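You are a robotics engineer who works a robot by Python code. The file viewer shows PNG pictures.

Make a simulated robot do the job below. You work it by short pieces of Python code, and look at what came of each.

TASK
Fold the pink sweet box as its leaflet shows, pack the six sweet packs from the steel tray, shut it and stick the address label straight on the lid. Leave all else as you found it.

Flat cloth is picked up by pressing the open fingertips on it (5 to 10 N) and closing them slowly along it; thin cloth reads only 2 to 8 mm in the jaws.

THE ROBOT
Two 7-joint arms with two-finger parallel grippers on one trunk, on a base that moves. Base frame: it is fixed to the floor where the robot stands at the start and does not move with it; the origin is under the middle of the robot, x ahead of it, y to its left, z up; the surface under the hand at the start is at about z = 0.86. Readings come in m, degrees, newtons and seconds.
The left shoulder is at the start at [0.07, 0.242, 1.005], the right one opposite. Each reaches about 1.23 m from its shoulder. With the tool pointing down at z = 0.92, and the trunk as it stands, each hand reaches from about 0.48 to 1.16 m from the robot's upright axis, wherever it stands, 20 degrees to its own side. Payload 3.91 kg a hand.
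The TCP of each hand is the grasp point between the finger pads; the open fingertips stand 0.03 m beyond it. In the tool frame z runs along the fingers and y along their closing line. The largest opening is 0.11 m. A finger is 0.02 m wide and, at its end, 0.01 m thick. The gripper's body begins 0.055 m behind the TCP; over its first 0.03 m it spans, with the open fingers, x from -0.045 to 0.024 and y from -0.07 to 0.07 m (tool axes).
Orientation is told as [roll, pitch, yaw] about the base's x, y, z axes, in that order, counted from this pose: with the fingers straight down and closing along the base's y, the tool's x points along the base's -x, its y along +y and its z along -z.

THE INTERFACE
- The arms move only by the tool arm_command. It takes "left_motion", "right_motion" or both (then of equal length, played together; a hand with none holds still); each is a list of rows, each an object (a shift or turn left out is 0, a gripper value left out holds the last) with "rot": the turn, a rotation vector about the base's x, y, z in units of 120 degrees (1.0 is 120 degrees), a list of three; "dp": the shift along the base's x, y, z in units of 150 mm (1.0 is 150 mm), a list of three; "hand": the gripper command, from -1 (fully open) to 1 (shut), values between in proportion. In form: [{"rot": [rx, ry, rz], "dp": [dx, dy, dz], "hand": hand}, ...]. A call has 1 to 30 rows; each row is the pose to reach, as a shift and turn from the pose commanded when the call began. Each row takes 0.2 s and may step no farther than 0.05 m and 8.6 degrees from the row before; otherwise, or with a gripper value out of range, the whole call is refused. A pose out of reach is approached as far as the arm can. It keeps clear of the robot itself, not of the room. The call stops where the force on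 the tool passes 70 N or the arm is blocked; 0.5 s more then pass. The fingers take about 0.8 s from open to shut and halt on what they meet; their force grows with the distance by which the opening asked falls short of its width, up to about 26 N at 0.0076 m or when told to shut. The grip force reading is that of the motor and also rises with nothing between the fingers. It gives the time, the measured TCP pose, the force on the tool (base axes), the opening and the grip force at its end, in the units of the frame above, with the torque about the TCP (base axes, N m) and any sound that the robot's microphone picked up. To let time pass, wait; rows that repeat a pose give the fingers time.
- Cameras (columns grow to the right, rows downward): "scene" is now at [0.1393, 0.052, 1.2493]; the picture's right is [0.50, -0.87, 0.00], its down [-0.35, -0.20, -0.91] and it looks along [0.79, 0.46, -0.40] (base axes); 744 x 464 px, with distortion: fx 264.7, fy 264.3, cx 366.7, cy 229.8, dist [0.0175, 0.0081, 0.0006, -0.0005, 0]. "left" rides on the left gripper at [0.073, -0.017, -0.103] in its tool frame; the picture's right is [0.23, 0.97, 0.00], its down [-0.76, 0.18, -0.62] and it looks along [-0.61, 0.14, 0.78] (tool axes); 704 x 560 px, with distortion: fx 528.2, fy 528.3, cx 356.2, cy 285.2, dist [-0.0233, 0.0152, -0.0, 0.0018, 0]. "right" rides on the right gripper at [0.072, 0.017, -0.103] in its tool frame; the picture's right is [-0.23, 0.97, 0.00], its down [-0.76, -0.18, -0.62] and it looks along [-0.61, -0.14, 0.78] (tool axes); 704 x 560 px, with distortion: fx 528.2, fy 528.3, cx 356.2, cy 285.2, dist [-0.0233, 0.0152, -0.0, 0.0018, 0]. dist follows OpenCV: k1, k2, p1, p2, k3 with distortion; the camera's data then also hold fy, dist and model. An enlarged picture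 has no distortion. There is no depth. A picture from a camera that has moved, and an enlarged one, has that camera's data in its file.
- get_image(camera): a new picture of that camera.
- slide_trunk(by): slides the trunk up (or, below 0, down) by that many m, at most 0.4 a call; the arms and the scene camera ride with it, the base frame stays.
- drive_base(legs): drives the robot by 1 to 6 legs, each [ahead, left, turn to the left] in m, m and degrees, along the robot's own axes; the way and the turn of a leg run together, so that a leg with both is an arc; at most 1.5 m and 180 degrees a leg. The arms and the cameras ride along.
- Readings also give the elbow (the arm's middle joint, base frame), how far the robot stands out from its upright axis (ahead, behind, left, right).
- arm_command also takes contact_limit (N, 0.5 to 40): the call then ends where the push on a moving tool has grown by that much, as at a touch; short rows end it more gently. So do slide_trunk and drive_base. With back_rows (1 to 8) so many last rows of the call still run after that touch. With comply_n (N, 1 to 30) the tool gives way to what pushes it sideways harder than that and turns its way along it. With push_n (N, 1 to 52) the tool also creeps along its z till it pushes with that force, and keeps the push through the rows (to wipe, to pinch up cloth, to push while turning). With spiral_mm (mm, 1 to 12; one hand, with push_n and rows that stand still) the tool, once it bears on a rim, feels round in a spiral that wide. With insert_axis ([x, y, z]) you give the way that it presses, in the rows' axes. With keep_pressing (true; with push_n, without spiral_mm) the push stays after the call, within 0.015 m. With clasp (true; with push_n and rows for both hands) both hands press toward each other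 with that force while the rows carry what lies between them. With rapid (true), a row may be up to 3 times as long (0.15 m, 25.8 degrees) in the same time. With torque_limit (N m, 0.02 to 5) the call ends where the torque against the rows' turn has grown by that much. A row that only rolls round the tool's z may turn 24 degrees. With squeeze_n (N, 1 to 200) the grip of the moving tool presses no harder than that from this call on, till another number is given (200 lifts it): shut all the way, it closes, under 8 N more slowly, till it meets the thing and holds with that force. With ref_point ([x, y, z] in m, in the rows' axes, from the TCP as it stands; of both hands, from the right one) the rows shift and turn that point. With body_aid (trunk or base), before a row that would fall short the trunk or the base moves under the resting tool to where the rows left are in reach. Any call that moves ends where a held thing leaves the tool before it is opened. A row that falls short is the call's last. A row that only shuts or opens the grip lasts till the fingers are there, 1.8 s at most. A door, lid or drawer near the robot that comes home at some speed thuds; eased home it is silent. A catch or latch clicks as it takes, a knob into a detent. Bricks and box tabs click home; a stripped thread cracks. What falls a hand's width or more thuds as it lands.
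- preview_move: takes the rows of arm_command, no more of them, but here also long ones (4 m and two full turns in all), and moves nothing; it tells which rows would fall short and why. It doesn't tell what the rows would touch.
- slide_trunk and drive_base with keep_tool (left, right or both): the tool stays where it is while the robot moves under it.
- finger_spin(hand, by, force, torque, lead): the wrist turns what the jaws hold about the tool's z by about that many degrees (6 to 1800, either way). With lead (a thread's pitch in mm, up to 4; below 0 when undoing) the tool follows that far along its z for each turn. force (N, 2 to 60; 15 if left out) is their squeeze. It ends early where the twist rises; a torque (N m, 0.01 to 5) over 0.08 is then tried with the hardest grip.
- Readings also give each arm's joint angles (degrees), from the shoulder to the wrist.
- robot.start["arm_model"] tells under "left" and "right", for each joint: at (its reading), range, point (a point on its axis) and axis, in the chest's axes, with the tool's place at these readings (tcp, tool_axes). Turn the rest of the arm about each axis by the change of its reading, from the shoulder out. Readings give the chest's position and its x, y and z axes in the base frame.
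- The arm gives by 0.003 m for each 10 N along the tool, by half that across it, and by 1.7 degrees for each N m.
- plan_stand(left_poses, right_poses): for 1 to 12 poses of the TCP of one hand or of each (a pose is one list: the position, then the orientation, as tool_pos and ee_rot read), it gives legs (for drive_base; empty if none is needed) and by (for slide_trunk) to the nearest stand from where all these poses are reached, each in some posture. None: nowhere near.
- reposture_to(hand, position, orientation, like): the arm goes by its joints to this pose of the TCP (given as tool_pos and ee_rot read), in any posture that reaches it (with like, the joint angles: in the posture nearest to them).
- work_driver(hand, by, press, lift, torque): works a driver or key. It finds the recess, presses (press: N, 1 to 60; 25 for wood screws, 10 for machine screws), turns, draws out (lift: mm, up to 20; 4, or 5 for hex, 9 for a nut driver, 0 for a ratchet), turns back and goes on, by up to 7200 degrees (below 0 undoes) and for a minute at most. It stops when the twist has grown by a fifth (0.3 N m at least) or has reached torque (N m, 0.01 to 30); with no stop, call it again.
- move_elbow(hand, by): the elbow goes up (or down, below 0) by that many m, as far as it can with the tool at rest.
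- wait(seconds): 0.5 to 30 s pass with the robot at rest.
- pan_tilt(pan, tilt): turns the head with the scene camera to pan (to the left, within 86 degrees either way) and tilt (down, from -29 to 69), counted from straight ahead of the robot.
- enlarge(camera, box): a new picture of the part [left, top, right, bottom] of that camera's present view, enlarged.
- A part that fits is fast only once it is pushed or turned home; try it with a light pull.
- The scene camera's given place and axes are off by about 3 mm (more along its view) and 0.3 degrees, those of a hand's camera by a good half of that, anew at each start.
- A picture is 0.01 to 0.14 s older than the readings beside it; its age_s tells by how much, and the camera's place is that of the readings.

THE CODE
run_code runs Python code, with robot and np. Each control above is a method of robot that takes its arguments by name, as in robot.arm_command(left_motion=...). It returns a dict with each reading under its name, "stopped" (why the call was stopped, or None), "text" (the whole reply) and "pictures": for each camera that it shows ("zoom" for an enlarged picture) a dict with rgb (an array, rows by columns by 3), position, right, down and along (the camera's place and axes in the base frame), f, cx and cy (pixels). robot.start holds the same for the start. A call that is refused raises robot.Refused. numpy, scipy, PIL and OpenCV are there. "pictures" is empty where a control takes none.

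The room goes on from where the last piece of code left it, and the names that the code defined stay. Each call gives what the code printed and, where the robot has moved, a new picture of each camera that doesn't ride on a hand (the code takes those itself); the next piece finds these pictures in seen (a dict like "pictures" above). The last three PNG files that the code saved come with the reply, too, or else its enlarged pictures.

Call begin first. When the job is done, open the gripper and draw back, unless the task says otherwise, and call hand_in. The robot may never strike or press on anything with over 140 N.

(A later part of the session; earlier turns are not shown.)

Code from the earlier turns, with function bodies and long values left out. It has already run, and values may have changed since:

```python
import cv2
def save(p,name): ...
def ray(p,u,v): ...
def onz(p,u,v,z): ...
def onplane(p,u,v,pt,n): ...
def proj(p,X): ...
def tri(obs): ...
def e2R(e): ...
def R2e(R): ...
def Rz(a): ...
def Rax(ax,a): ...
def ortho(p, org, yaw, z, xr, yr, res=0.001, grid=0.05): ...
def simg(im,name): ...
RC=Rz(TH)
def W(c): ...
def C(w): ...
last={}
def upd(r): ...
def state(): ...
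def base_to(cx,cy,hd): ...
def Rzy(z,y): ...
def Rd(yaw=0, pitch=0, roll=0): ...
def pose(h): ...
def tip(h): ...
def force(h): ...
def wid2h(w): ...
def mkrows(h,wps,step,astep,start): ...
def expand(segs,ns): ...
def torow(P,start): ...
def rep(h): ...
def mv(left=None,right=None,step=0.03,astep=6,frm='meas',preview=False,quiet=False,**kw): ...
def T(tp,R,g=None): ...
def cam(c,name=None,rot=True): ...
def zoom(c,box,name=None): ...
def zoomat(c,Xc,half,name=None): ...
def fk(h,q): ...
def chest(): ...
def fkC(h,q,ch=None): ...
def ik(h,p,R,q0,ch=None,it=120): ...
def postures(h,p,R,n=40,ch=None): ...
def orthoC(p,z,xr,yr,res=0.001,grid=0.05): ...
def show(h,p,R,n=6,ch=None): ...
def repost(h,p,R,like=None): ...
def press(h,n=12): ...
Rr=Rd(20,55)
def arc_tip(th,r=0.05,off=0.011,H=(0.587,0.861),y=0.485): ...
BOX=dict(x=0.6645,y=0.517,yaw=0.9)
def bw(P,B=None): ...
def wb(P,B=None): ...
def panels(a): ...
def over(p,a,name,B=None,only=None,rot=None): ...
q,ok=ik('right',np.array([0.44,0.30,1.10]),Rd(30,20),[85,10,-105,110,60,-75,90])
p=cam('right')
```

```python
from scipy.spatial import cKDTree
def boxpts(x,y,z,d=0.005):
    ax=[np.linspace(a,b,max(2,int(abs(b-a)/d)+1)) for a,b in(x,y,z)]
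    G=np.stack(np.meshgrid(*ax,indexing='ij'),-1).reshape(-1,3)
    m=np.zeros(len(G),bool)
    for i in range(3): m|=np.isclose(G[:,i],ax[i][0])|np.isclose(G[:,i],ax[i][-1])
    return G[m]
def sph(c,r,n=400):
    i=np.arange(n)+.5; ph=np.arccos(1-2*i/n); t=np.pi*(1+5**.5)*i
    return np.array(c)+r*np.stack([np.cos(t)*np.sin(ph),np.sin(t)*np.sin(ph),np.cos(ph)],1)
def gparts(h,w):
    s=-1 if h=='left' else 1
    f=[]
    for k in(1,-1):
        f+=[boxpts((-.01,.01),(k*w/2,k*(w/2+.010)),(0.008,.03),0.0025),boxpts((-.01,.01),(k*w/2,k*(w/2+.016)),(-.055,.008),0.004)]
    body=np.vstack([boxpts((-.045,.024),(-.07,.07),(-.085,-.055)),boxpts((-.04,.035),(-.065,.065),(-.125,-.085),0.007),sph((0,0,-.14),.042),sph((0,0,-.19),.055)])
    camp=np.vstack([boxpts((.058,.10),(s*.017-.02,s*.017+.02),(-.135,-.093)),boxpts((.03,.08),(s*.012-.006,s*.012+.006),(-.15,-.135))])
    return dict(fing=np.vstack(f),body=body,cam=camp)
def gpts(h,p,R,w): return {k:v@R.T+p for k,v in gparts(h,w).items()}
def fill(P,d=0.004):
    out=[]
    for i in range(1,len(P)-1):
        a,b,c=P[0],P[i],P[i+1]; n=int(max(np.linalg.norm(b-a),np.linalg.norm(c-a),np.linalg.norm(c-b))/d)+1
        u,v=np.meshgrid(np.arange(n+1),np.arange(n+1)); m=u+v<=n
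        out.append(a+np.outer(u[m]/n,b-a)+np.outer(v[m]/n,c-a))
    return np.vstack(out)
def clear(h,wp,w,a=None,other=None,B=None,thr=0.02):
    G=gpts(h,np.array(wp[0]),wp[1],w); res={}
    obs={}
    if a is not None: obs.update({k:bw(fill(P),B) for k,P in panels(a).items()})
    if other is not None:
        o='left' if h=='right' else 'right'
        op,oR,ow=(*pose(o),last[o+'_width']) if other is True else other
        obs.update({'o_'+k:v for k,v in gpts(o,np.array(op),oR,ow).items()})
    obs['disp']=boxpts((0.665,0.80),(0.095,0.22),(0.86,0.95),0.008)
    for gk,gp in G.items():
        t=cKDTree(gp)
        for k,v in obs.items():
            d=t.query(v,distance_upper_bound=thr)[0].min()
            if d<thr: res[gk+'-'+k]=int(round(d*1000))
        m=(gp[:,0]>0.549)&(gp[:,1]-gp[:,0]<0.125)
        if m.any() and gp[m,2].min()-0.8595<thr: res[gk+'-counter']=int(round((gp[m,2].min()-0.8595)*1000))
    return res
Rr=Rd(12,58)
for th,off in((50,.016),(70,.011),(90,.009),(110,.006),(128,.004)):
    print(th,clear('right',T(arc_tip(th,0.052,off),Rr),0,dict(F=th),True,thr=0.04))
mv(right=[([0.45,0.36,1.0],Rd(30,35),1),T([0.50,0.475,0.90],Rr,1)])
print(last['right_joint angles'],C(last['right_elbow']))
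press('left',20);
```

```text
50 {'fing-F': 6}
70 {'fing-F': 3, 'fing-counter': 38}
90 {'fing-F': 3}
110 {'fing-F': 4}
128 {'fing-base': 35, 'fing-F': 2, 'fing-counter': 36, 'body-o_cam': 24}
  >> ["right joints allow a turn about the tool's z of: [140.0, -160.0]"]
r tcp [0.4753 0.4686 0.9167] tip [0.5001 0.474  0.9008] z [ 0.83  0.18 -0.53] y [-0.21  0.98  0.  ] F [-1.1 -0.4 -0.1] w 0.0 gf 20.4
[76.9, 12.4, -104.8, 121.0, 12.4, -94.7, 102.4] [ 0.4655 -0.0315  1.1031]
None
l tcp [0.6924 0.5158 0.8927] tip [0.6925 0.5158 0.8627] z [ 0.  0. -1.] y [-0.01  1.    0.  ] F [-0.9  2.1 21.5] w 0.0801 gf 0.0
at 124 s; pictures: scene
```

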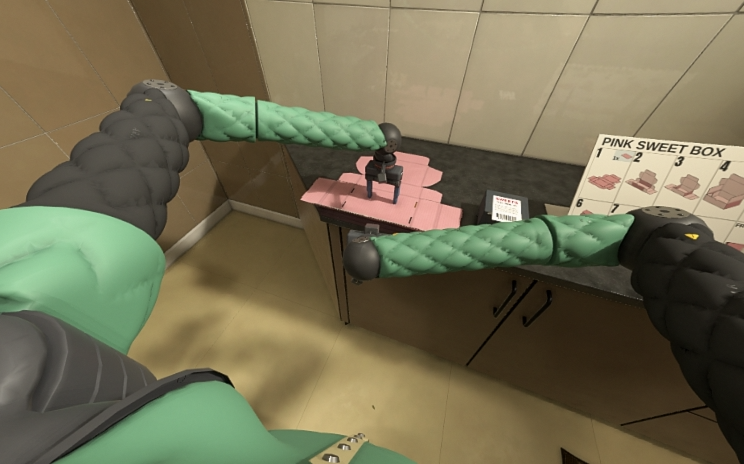

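```python
for th,off in((50,.014),(70,.009),(90,.007),(105,.005),(118,.004),(128,.0035)):
    r=mv(right=[T(arc_tip(th,0.052,off),Rr)],step=0.008,contact_limit=14,quiet=True); print(th,tip('right').round(4),force('right').round(1))
    if r['stopped']: break
p=zoomat('scene',[0.66,0.54,0.88],90); over(p,dict(F=128),'a.png',rot=False)
mv(right=[T(arc_tip(100,0.055,0.01),Rr),T([0.52,0.47,0.93],Rr)],step=0.012)
mv(right=[([0.53,0.33,1.03],Rd(50,25),-1),([0.59,0.29,1.0],Rd(90,20),-1)])
p=cam('right'); over(p,dict(F=90),'b.png')
```

```text
>> ["right joints allow a turn about the tool's z of: [140.0, -170.0]"]
50 [0.5419 0.4865 0.8913] [-0.1  0.8  0.4]
  >> ["right joints allow a turn about the tool's z of: [140.0, -170.0]"]
70 [0.5605 0.4835 0.9064] [-1.7  0.3 -2.5]
  >> ["right joints allow a turn about the tool's z of: [140.0, -320.0]"]
90 [0.5788 0.485  0.9133] [-3.2 -0.2 -5.4]
  >> ["right joints allow a turn about the tool's z of: [140.0, -320.0]"]
105 [0.5969 0.4853 0.9129] [-3.7  1.2 -1.9]
  >> ["right joints allow a turn about the tool's z of: [140.0, -320.0]"]
118 [0.6079 0.485  0.91  ] [-4.6  0.1 -0.9]
  >> ["right joints allow a turn about the tool's z of: [140.0, -320.0]"]
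128 [0.6157 0.4854 0.9049] [-3.3 -0.1  3.1]
  >> ["right joints allow a turn about the tool's z of: [140.0, -170.0]"]
r tcp [0.4961 0.465  0.9438] tip [0.521  0.4701 0.9278] z [ 0.83  0.17 -0.53] y [-0.2   0.98 -0.  ] F [ 1.4  0.3 -0.5] w 0.0 gf 20.8
  >> ["right joints allow a turn about the tool's z of: [190.0, -150.0]"]
r tcp [0.5912 0.2913 0.999 ] tip [0.591  0.3016 0.9708] z [-0.01  0.34 -0.94] y [-1.   -0.01  0.  ] F [ 0.7 -0.1 -0.1] w 0.1098 gf 0.0
at 138 s; pictures: scene, a.png, b.png
```

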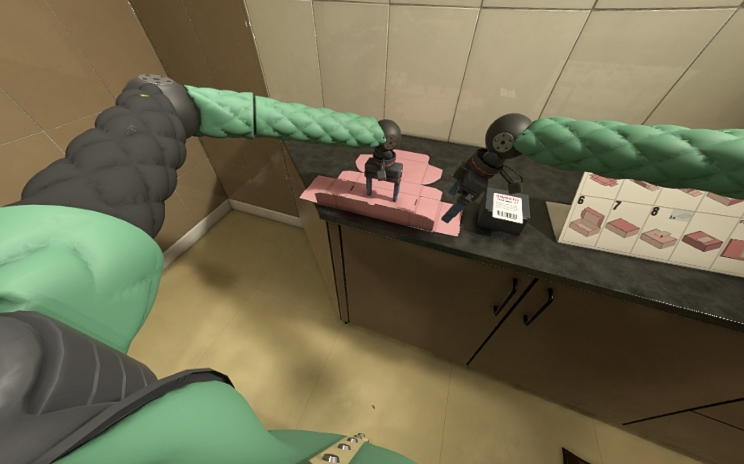

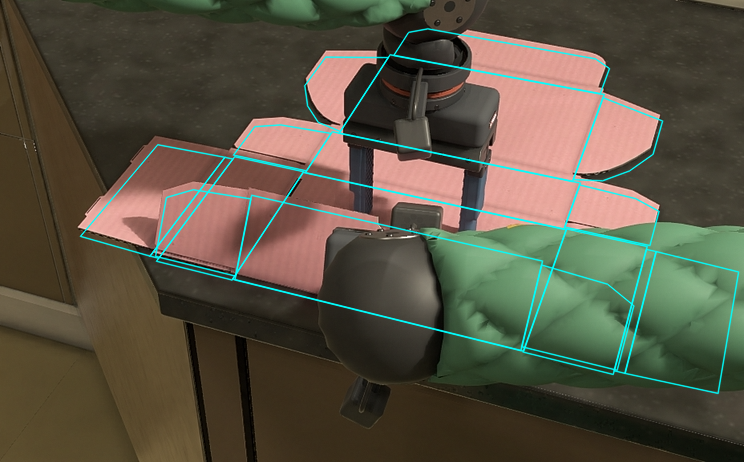

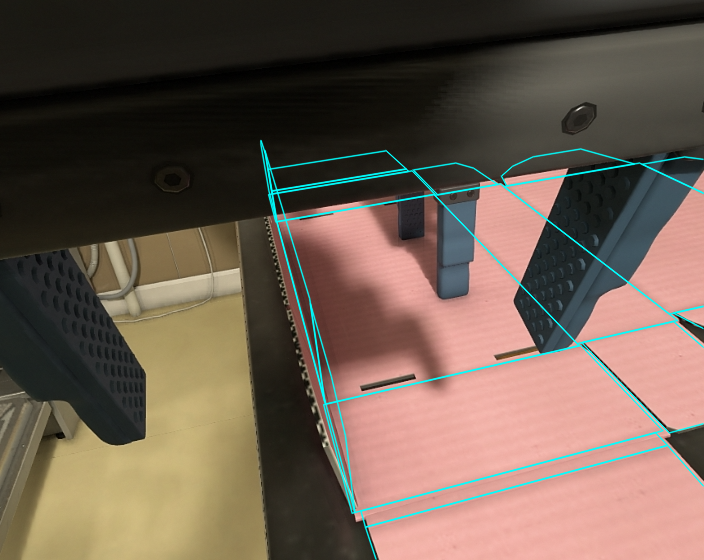

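```python
_print=print
def mvq(**k):
    import io,contextlib
    b=io.StringIO()
    with contextlib.redirect_stdout(b): r=mv(**k)
    for l in b.getvalue().split('\n'):
        if l.startswith('  >>'):
            items=[s for s in eval(l[5:]) if 'allow a turn' not in s and not s.startswith('stopped in row')]
            if items: print('  >>',items)
        elif l: print(l)
    return r
def J(h): print(h,last[h+'_joint angles'],'elbow',C(last[h+'_elbow']).round(2))
Rl=Rd(-90,58)
mvq(left=[T([0.69,0.517,1.0],Rd(0,0))])
mvq(left=[T([0.78,0.70,1.0],Rd(-45,25),1),T([0.87,0.76,0.93],Rl,1)]); J('left')
cam('left','a.png')
Rp=Rd(0,6,90)
mvq(right=[T([0.575,0.40,1.0],Rp,wid2h(0.04)),T([0.574,0.515,0.97],Rp)]); J('right')
p=cam('right'); over(p,dict(F=84),'b.png')
```

```text
l tcp [0.6877 0.5184 1.0213] tip [0.6876 0.5184 0.9913] z [-0.  0. -1.] y [0. 1. 0.] F [0.2 0.1 0.4] w 0.0801 gf 0.1
l tcp [0.8714 0.785  0.9449] tip [0.8712 0.7594 0.9292] z [-0.01 -0.85 -0.52] y [ 1. -0. -0.] F [ 1.  -0.   0.8] w 0.0 gf 20.1
left [76.5, 36.6, -77.4, 27.9, 138.1, -94.4, -102.1] elbow [0.38 0.82 1.13]
r tcp [0.5706 0.5129 0.9989] tip [0.5736 0.5128 0.969 ] z [ 0.1 -0.  -1. ] y [-1.  -0.  -0.1] F [ 0.8 -0.1  0.4] w 0.04 gf 0.0
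right [99.3, 6.3, -103.6, 95.1, 91.8, -76.4, -0.9] elbow [0.48 0.02 1.31]
at 147 s; pictures: scene, a.png, b.png
```

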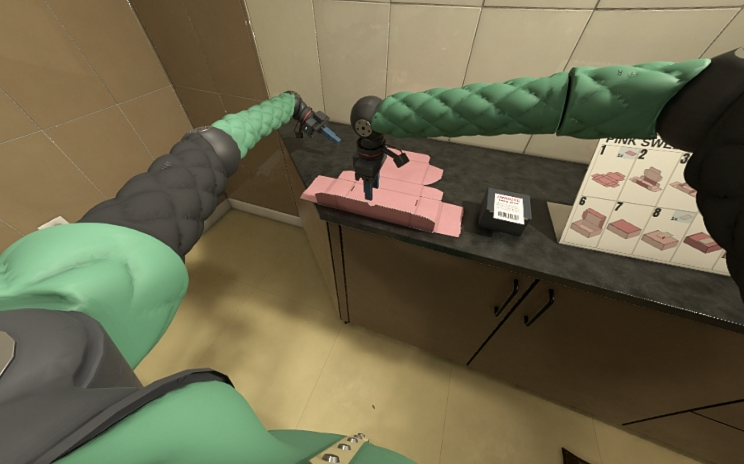

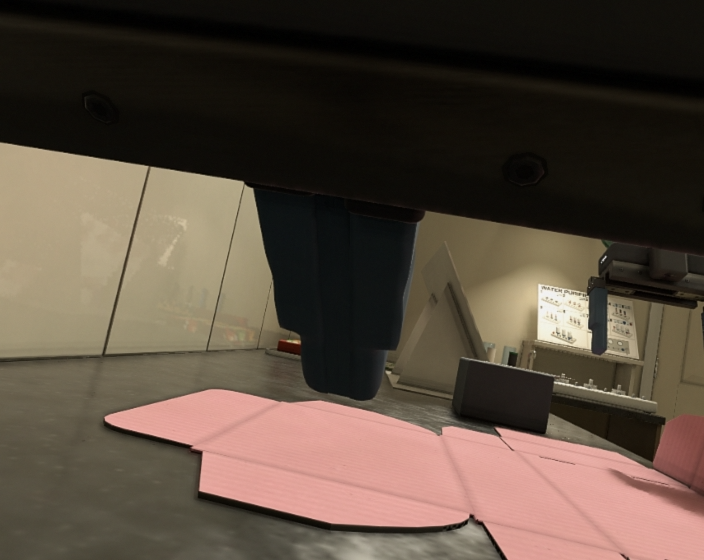

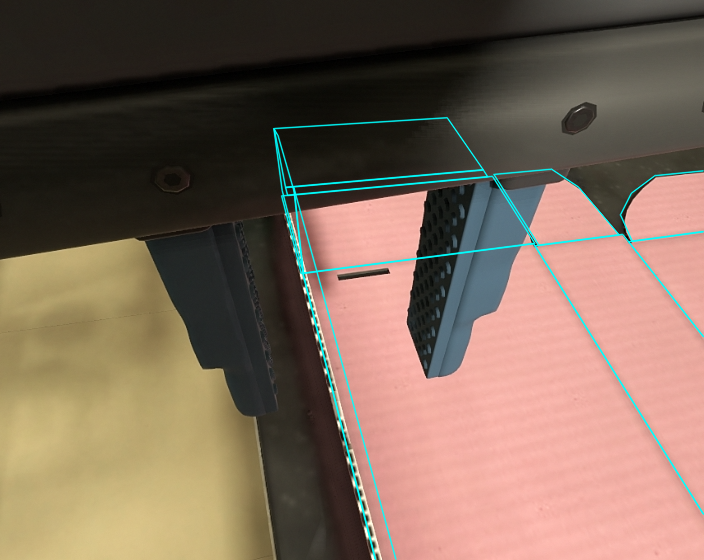

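```python
def grip(h,g,n=5,**kw):
    r=upd(robot.arm_command(**{h+'_motion':[{'hand':g}]*n},**kw)); rep(h); return r
def about(h,pt,ax,angs,start=None):
    p,R=start or pose(h); pt=np.array(pt,float)
    return [(pt+Rax(ax,a)@(p-pt),Rax(ax,a)@R) for a in angs]
mvq(right=[T([0.585,0.515,0.889],Rp)],step=0.012,contact_limit=6)
grip('right',1)
P0=pose('right')
mvq(right=about('right',[0.5875,0.515,0.862],[0,1,0],[-10,-20,-30,-38]),astep=3,step=0.01)
cam('left','a.png')
zoomat('scene',[0.72,0.54,0.9],100,'b.png');
```

```text
r tcp [0.5801 0.5152 0.9194] tip [0.5833 0.5153 0.8896] z [ 0.11  0.   -0.99] y [-0.99 -0.   -0.11] F [-0.3 -0.3  0.4] w 0.04 gf 0.0
r tcp [0.5804 0.5158 0.9202] tip [0.5836 0.5159 0.8904] z [ 0.11  0.   -0.99] y [-0.99 -0.   -0.11] F [ 0.7 -0.8 -1.1] w 0.0028 gf 26.5
r tcp [0.5462 0.5137 0.9039] tip [0.5671 0.5138 0.8824] z [ 0.7   0.   -0.72] y [-0.72 -0.   -0.7 ] F [0.1 0.6 2.8] w 0.0028 gf 26.5
at 155 s; pictures: scene, a.png, b.png
```

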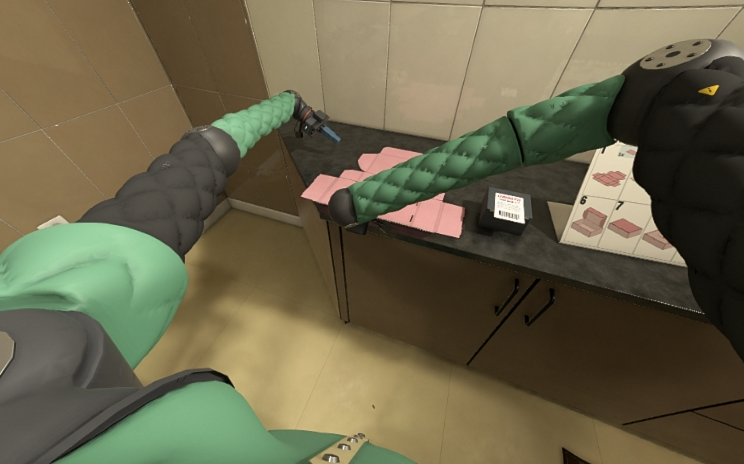

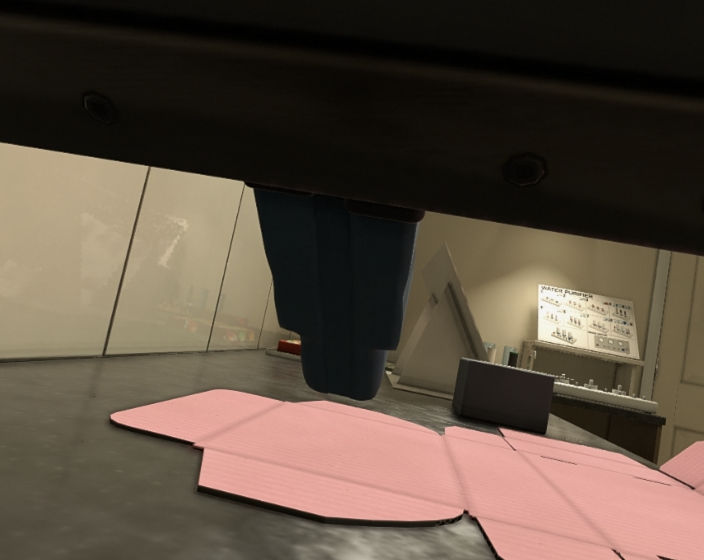

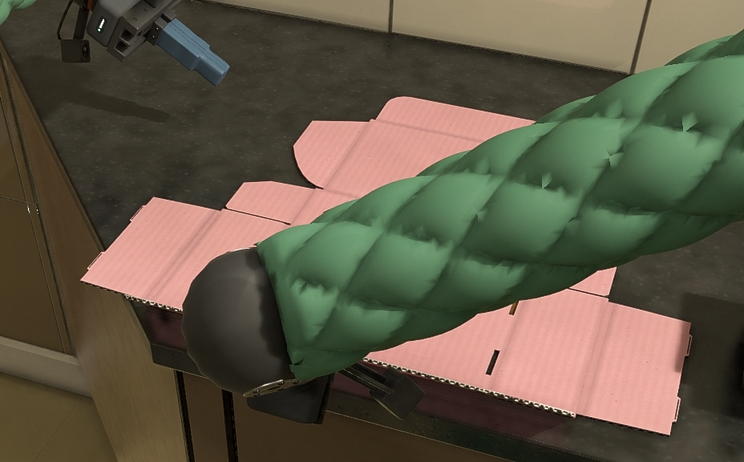

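```python
state(); print(force('right'),C(last['right_ft_torque']))
p,R=pose('right')
mvq(right=[(p+np.array([0.0,0,0.05]),R),(p+np.array([0.008,0,0.10]),Rax([0,1,0],4)@R)],step=0.01)
upd(robot.wait(seconds=1.5)); print(force('right'),C(last['right_ft_torque']))
cam('left','a.png')
zoomat('scene',[0.72,0.54,0.9],100,'b.png');
```

```text
[-1.0581  1.1749  2.1   ] [-0.0464  0.0212 -0.07  ]
r tcp [0.5544 0.5148 1.0044] tip [0.5738 0.5149 0.9815] z [ 0.65  0.   -0.76] y [-0.76 -0.   -0.65] F [ 0.2 -0.9 -0.1] w 0.0028 gf 26.0
[-0.7679 -0.6405 -0.7   ] [ 0.0299  0.1265 -0.01  ]
at 160 s; pictures: scene, a.png, b.png
```

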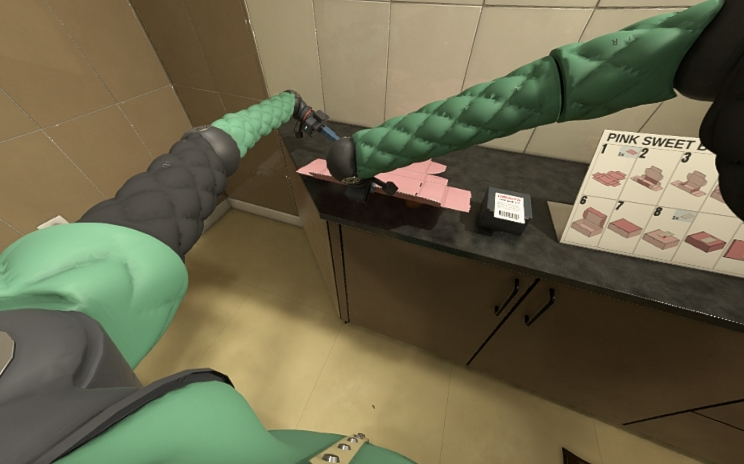

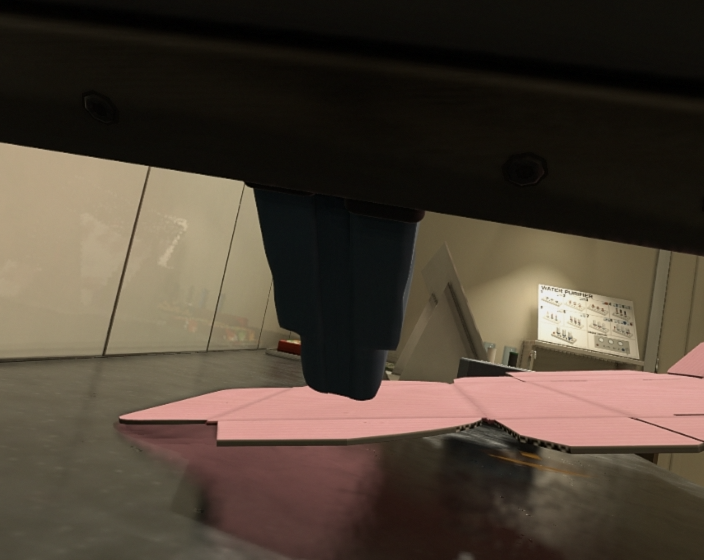

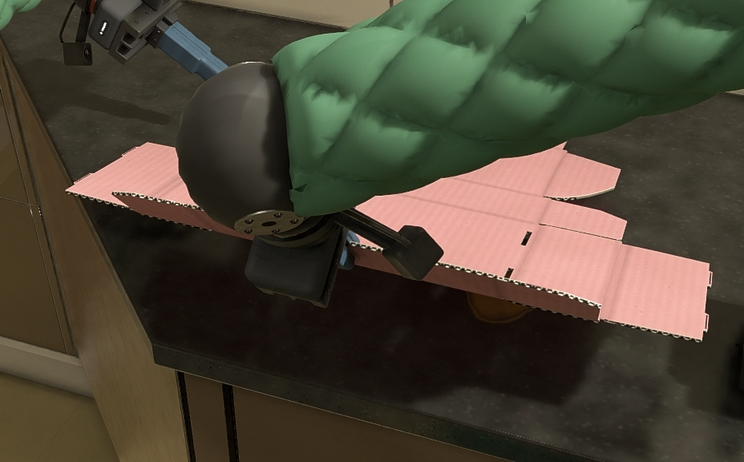

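```python
p,R=pose('right')
mvq(right=[(p+np.array([0.0,0,0.04]),R)],step=0.01)
Rl=Rd(-90,56)
mvq(left=[T([0.865,0.74,0.89],Rl)],step=0.015,contact_limit=5)
cam('left','a.png')
mvq(left=[T([0.865,0.675,0.89],Rl)],step=0.015,contact_limit=3)
cam('left','b.png');
```

```text
r tcp [0.5544 0.5161 1.0441] tip [0.5737 0.5162 1.0212] z [ 0.64  0.   -0.76] y [-0.76 -0.   -0.64] F [-0.1  0.5 -2. ] w 0.0028 gf 26.1
l tcp [0.8639 0.7659 0.9062] tip [0.8638 0.7411 0.8893] z [-0.   -0.83 -0.56] y [ 1.  0. -0.] F [0.3 0.2 0.2] w 0.0 gf 20.0
l tcp [0.8643 0.6993 0.9081] tip [0.8644 0.6746 0.8912] z [ 0.   -0.83 -0.56] y [1. 0. 0.] F [-0.3  1.4 -0.7] w 0.0 gf 20.7
at 168 s; pictures: scene, a.png, b.png
```

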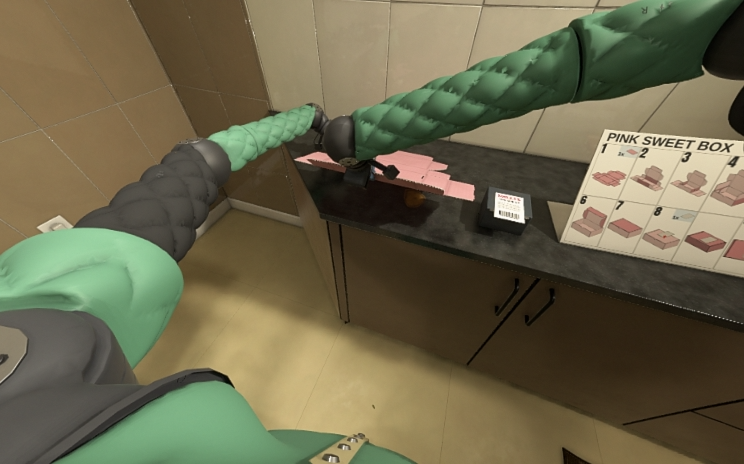

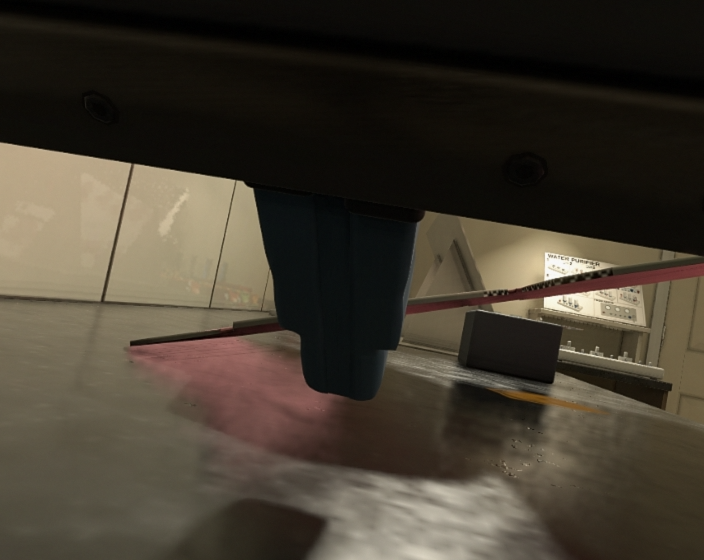

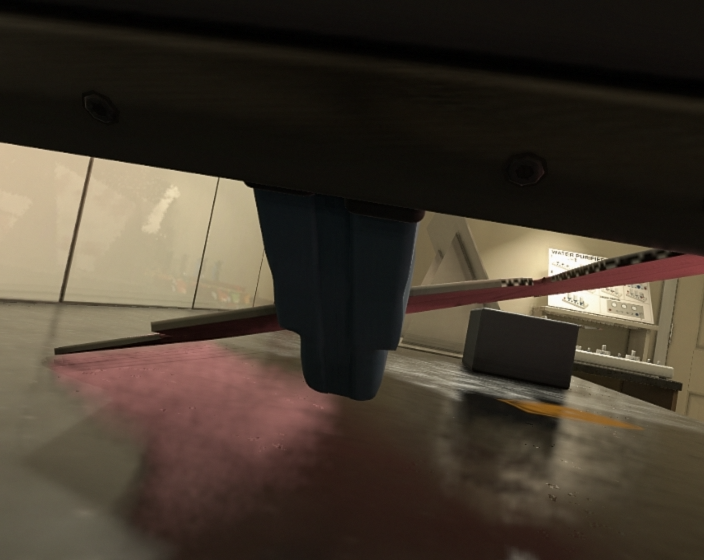

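```python
p,R=pose('right')
mvq(right=[(p+np.array([0.0,0,0.025]),R)],step=0.01)
mvq(left=[T([0.865,0.632,0.888],Rl)],step=0.01,contact_limit=4)
cam('left','a.png')
Hh=np.array([0.5875,0.515,0.862])
w=about('right',Hh,[0,1,0],[-22,-10,0],start=P0)
mvq(right=[(w[0][0]+[0.003,0,0.07],w[0][1]),(w[1][0]+[0.002,0,0.025],w[1][1]),(w[2][0]+[0,0,0.002],w[2][1])],step=0.01,astep=3,contact_limit=8)
cam('left','b.png')
zoomat('scene',[0.72,0.54,0.9],100,'c.png');
```

```text
r tcp [0.5549 0.5154 1.0683] tip [0.5743 0.5155 1.0454] z [ 0.65  0.   -0.76] y [-0.76 -0.   -0.65] F [-0.  -0.2 -0.4] w 0.0028 gf 25.8
l tcp [0.8653 0.6584 0.9035] tip [0.8653 0.6334 0.8869] z [ 0.   -0.83 -0.55] y [ 1.  0. -0.] F [ 0.8  1.6 -0.5] w 0.0 gf 20.0
r tcp [0.5804 0.5152 0.924 ] tip [0.5838 0.5159 0.8942] z [ 0.11  0.02 -0.99] y [-0.99  0.   -0.11] F [ 1.7 -1.7  1.8] w 0.0043 gf 25.8
at 177 s; pictures: scene, a.png, b.png, c.png
```

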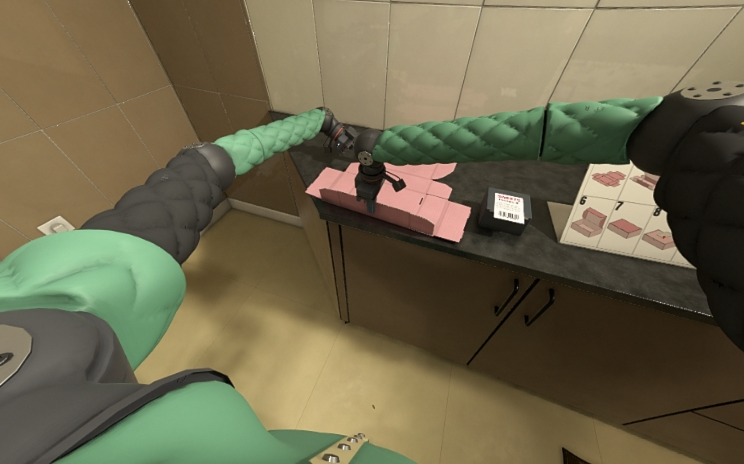

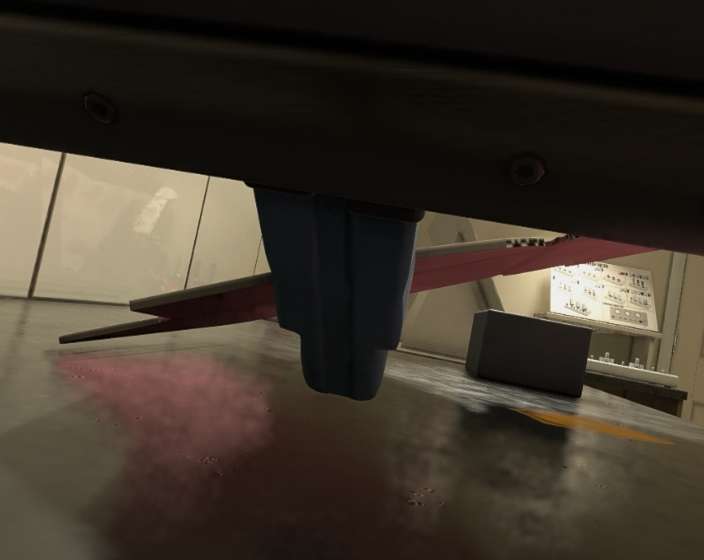

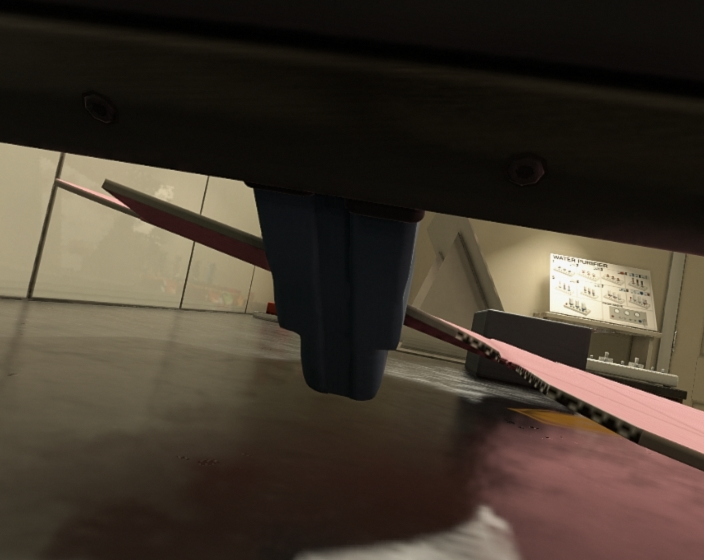

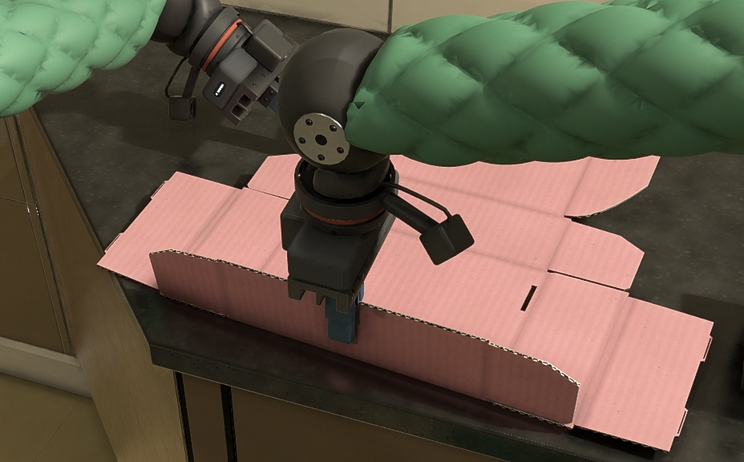

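```python
grip('right',wid2h(0.035))
cam('left','a.png')
p,R=pose('right')
mvq(right=[(p+[-0.005,0,0.07],R),T([0.62,0.47,1.02],Rd(60,0))])
p=cam('right'); over(p,dict(F=80),'b.png')
p=zoomat('scene',[0.72,0.54,0.9],100,'c.png');
```

```text
r tcp [0.5806 0.5171 0.9227] tip [0.5838 0.5175 0.8929] z [ 0.11  0.01 -0.99] y [-0.99 -0.01 -0.11] F [-0.3 -0.1  0.2] w 0.0351 gf 0.0
r tcp [0.6201 0.4683 1.0496] tip [0.6199 0.4682 1.0196] z [-0.01 -0.   -1.  ] y [-0.86  0.51  0.  ] F [ 0.4 -0.7 -0.4] w 0.0351 gf 0.0
at 181 s; pictures: scene, a.png, b.png, c.png
```

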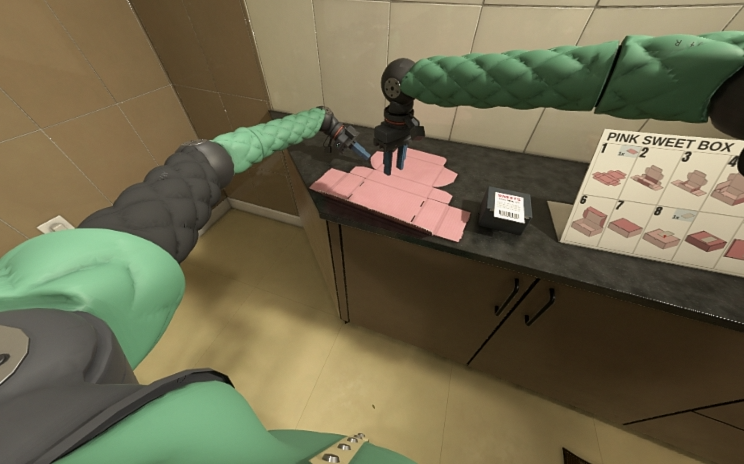

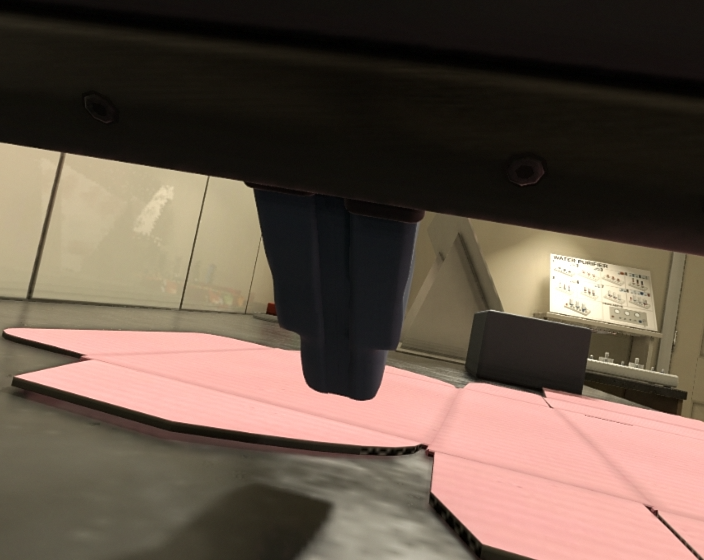

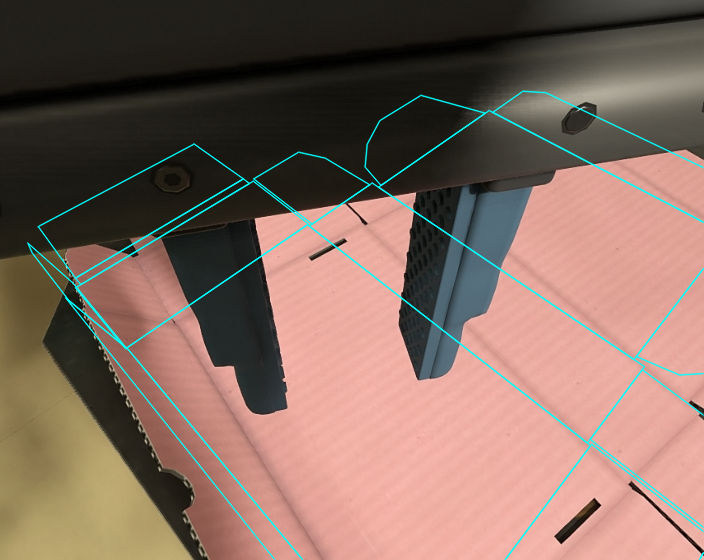

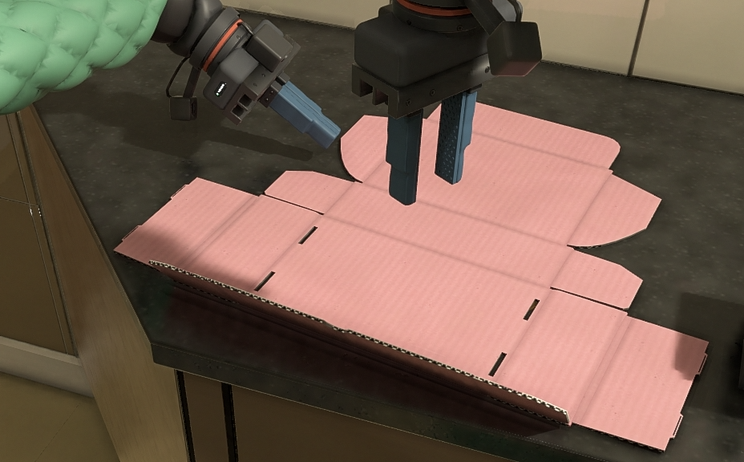

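```python
mvq(left=[T([0.85,0.76,0.96],Rl),T([0.70,0.80,1.12],Rd(-30,0),-1)])
pL=cam('left'); pR=cam('right')
mvq(right=[T([0.58,0.44,1.12],Rd(20,-10),-1)])
pR=cam('right')
simg(orthoC(pL,0.861,(0.5,1.0),(0.45,1.05),res=0.0007),'a.png')
simg(orthoC(pR,0.8625,(0.48,0.9),(0.15,0.8),res=0.0007),'b.png')
```

```text
l tcp [0.6993 0.8015 1.1492] tip [0.6993 0.8015 1.1192] z [-0. -0. -1.] y [ 0.5   0.87 -0.  ] F [-0.2  0.8  0.3] w 0.11 gf 0.1
r tcp [0.5865 0.4427 1.1487] tip [0.5817 0.4408 1.1191] z [-0.16 -0.06 -0.99] y [-0.35  0.94 -0.  ] F [0.9 0.1 0.9] w 0.1101 gf 0.1
at 187 s; pictures: scene, a.png, b.png
```

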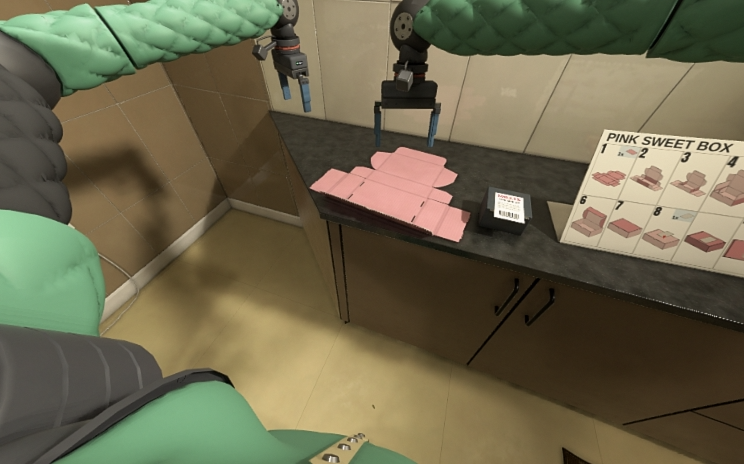

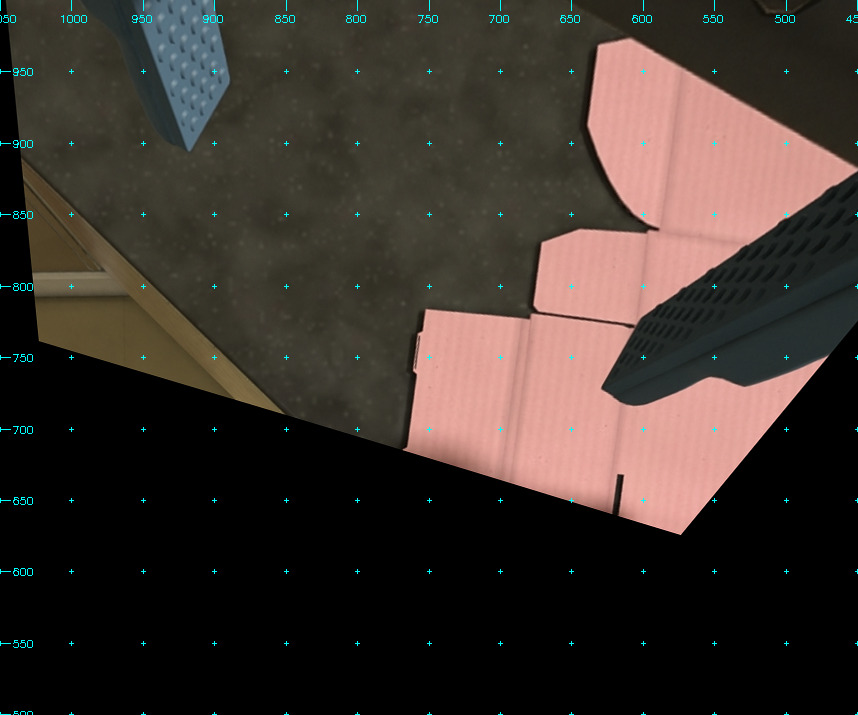

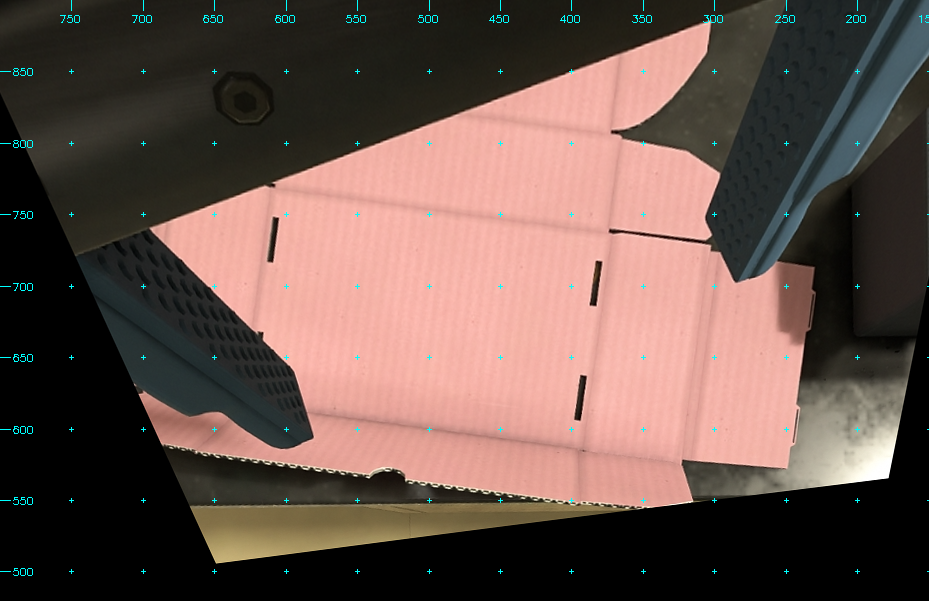

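```python
BOX.update(x=0.6775,y=0.501,yaw=-7.7)
def RB(R,B=None): return Rz((B or BOX)['yaw'])@R
def TB(tp,R,g=None,B=None): return T(bw(tp,B),RB(R,B),g)
mvq(left=[T([0.52,0.95,1.12],Rd(-30,10))])
base_to(-0.07,0.28,0.7)
a=np.radians(55); d=np.array([-np.cos(a),0,np.sin(a)]); H0=np.array([-0.077,0,0.0])
Rp=Rd(0,35,90)
mvq(right=[TB(H0+d*0.14+[0,0,0.04],Rp,wid2h(0.04)),TB(H0+d*0.09,Rp)]); J('right')
p=cam('right'); over(p,dict(F=55),'a.png')
```

```text
l tcp [0.5165 0.9507 1.1505] tip [0.5211 0.9484 1.1209] z [ 0.15 -0.08 -0.99] y [0.5  0.87 0.01] F [ 0.4  0.4 -0.7] w 0.11 gf 0.1
base None [-0.0678  0.2804] 1.0
r tcp [0.5331 0.519  0.959 ] tip [0.5501 0.5165 0.9344] z [ 0.57 -0.08 -0.82] y [-0.81  0.11 -0.57] F [0.9 0.3 0.1] w 0.0407 gf 0.1
right [109.0, -3.6, -117.4, 111.2, 67.1, -76.7, 39.2] elbow [0.51 0.11 1.39]
at 195 s; pictures: scene, a.png
```

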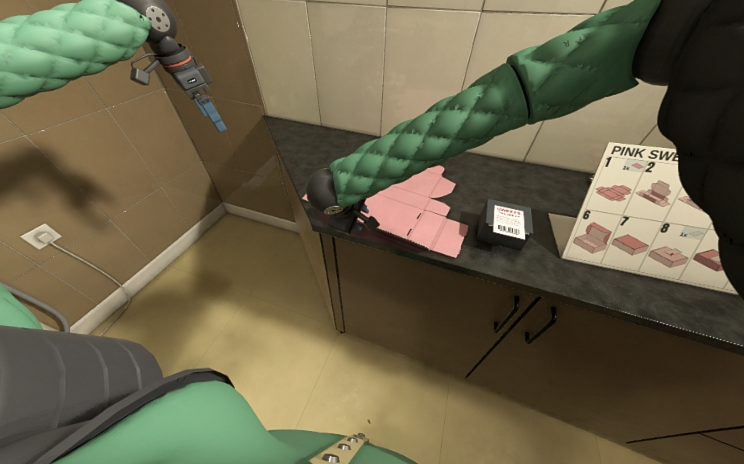

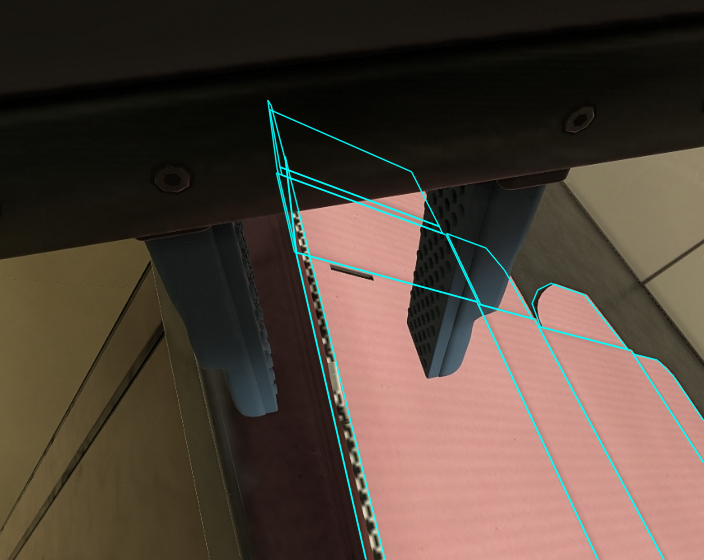

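```python
mvq(right=[TB(H0+d*0.08,Rp,wid2h(0.022)),TB(H0+d*0.03,Rp)],step=0.01,contact_limit=5)
grip('right',1)
def carry(h,B1,n=6,lift=0.003,**kw):
    p,R=pose(h); pb=wb(p); Rb=Rz(-BOX['yaw'])@R; w=[]
    for s in np.linspace(0,1,n+1):
        B={k:BOX[k]+(B1[k]-BOX[k])*s for k in BOX}
        w.append((bw(pb,B)+[0,0,lift],RB(Rb,B)))
    w.append((bw(pb,B1),RB(Rb,B1)))
    r=mvq(**{h:w},step=0.01,astep=2.5,**kw)
    if not r['stopped']: BOX.update(B1)
    return r
carry('right',dict(x=0.705,y=0.662,yaw=45))
J('right')
p=cam('right'); over(p,dict(F=55),'a.png')
p=cam('left'); over(p,dict(F=55),'b.png')
```

```text
r tcp [0.5645 0.5146 0.9126] tip [0.5817 0.5125 0.8881] z [ 0.57 -0.07 -0.82] y [-0.81  0.11 -0.57] F [ 0.9  0.2 -0.1] w 0.0223 gf 0.0
r tcp [0.565  0.5154 0.9122] tip [0.5823 0.5133 0.8877] z [ 0.57 -0.07 -0.82] y [-0.81  0.11 -0.58] F [ 0.7 -0.6  3.4] w 0.0027 gf 25.4
r tcp [0.6261 0.5824 0.9137] tip [0.6381 0.5947 0.8892] z [ 0.4   0.41 -0.82] y [-0.58 -0.58 -0.57] F [-0.6 -0.6  1.6] w 0.0027 gf 25.8
right [107.3, -1.5, -125.0, 100.4, 58.0, -36.4, -8.9] elbow [0.52 0.09 1.37]
at 205 s; pictures: scene, a.png, b.png
```

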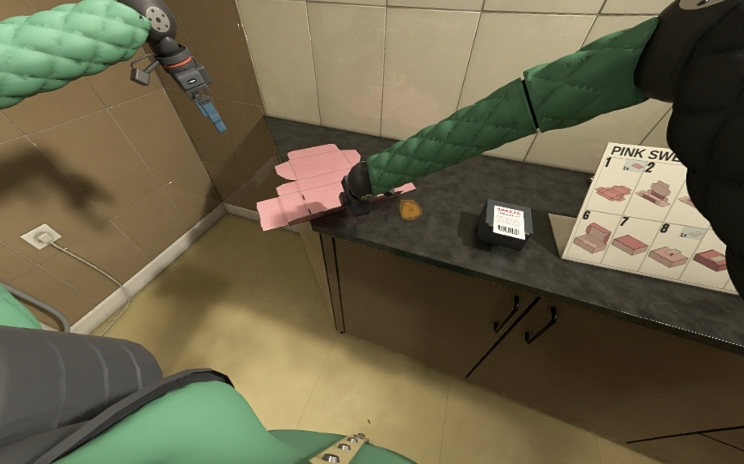

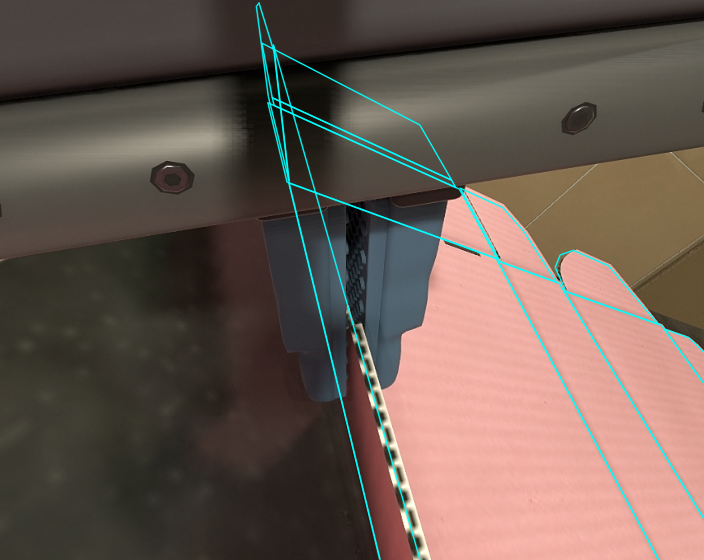

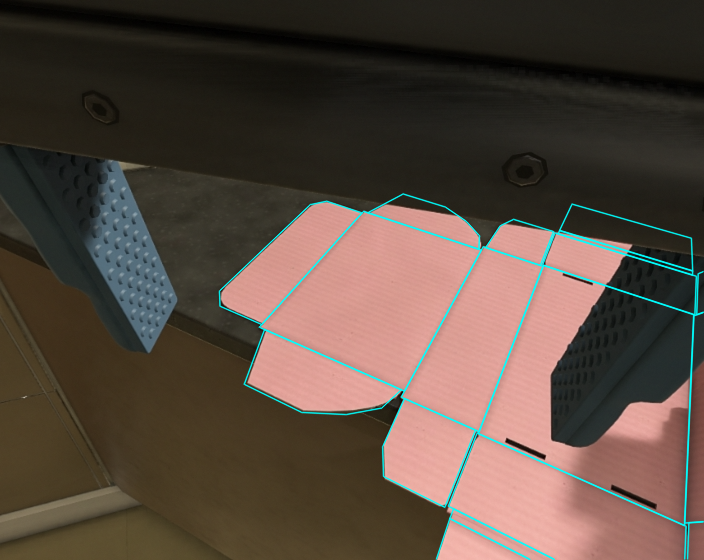

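```python
grip('right',wid2h(0.022),4)
mvq(right=[TB(H0+d*0.10,Rp)],step=0.015)
Rh=Rd(0,16)
mvq(right=[TB([-0.07,-0.01,0.11],Rd(0,20,30),wid2h(0.09)),TB([-0.035,-0.01,0.08],Rh),TB([-0.03,-0.01,0.01],Rh)],step=0.02)
press('right',22); J('right')
def lidtip(th,lag,s=0.075,y=0.10,off=0.012):
    t=np.radians(th); u=np.radians(th-lag)
    return np.array([0.077+0.069*np.cos(t)+s*np.cos(u)+off*np.sin(u),y,0.069*np.sin(t)+s*np.sin(u)-off*np.cos(u)])
Rl=Rd(-90,65)
for th in(30,50,70,90,110,125,135):
    lag=min(20,th/2)
    print(th,lidtip(th,lag).round(3),clear('left',TB(lidtip(th,lag),Rl),0,dict(F=55,B=th,lid=-lag,DL=25),True),clear('right',pose('right'),0.09,dict(F=55,B=th,lid=-lag)))
```

```text
r tcp [0.6258 0.5818 0.9121] tip [0.6379 0.5941 0.8875] z [ 0.4   0.41 -0.82] y [-0.58 -0.58 -0.57] F [ 0.5 -0.7 -0.7] w 0.0219 gf 0.1
r tcp [0.5972 0.5522 0.9664] tip [0.6092 0.5645 0.9418] z [ 0.4   0.41 -0.82] y [-0.58 -0.58 -0.57] F [-0.   0.4  0.1] w 0.0219 gf 0.0
r tcp [0.687  0.6304 0.901 ] tip [0.6929 0.6361 0.8721] z [ 0.19  0.19 -0.96] y [-0.71  0.7  -0.  ] F [ 0.2 -0.3  0.3] w 0.0897 gf 0.0
None
r tcp [0.6878 0.6322 0.8931] tip [0.6935 0.638  0.8642] z [ 0.19  0.19 -0.96] y [-0.71  0.7  -0.  ] F [-4.8 -6.5 20.6] w 0.0899 gf 0.1
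right [98.7, -7.5, -117.8, 77.2, 94.8, -51.5, 40.4] elbow [0.53 0.15 1.29]
30 [0.212 0.1   0.042] {'fing-lid': 1, 'fing-DL': 1, 'body-DL': 5} {'fing-base': 1, 'fing-counter': 2}
50 [0.192 0.1   0.08 ] {'fing-lid': 1, 'fing-DL': 0, 'body-DL': 2} {'fing-base': 1, 'fing-counter': 2}
70 [0.158 0.1   0.115] {'fing-lid': 1, 'fing-DL': 0, 'body-DL': 1} {'fing-base': 1, 'fing-counter': 2}
90 [0.114 0.1   0.135] {'fing-lid': 1, 'fing-DL': 1, 'body-DL': 1} {'fing-base': 1, 'fing-counter': 2}
110 [0.065 0.1   0.14 ] {'fing-lid': 2, 'fing-DL': 1, 'body-DL': 5} {'fing-base': 1, 'fing-counter': 2}
125 [0.03  0.1   0.132] {'fing-lid': 0, 'fing-DL': 2, 'body-DL': 9} {'fing-base': 1, 'fing-counter': 2}
135 [0.007 0.1   0.122] {'fing-lid': 1, 'fing-DL': 1, 'body-DL': 13} {'fing-base': 1, 'fing-counter': 2, 'body-lid': 1, 'body-tuck': 0}
at 214 s; pictures: scene
```

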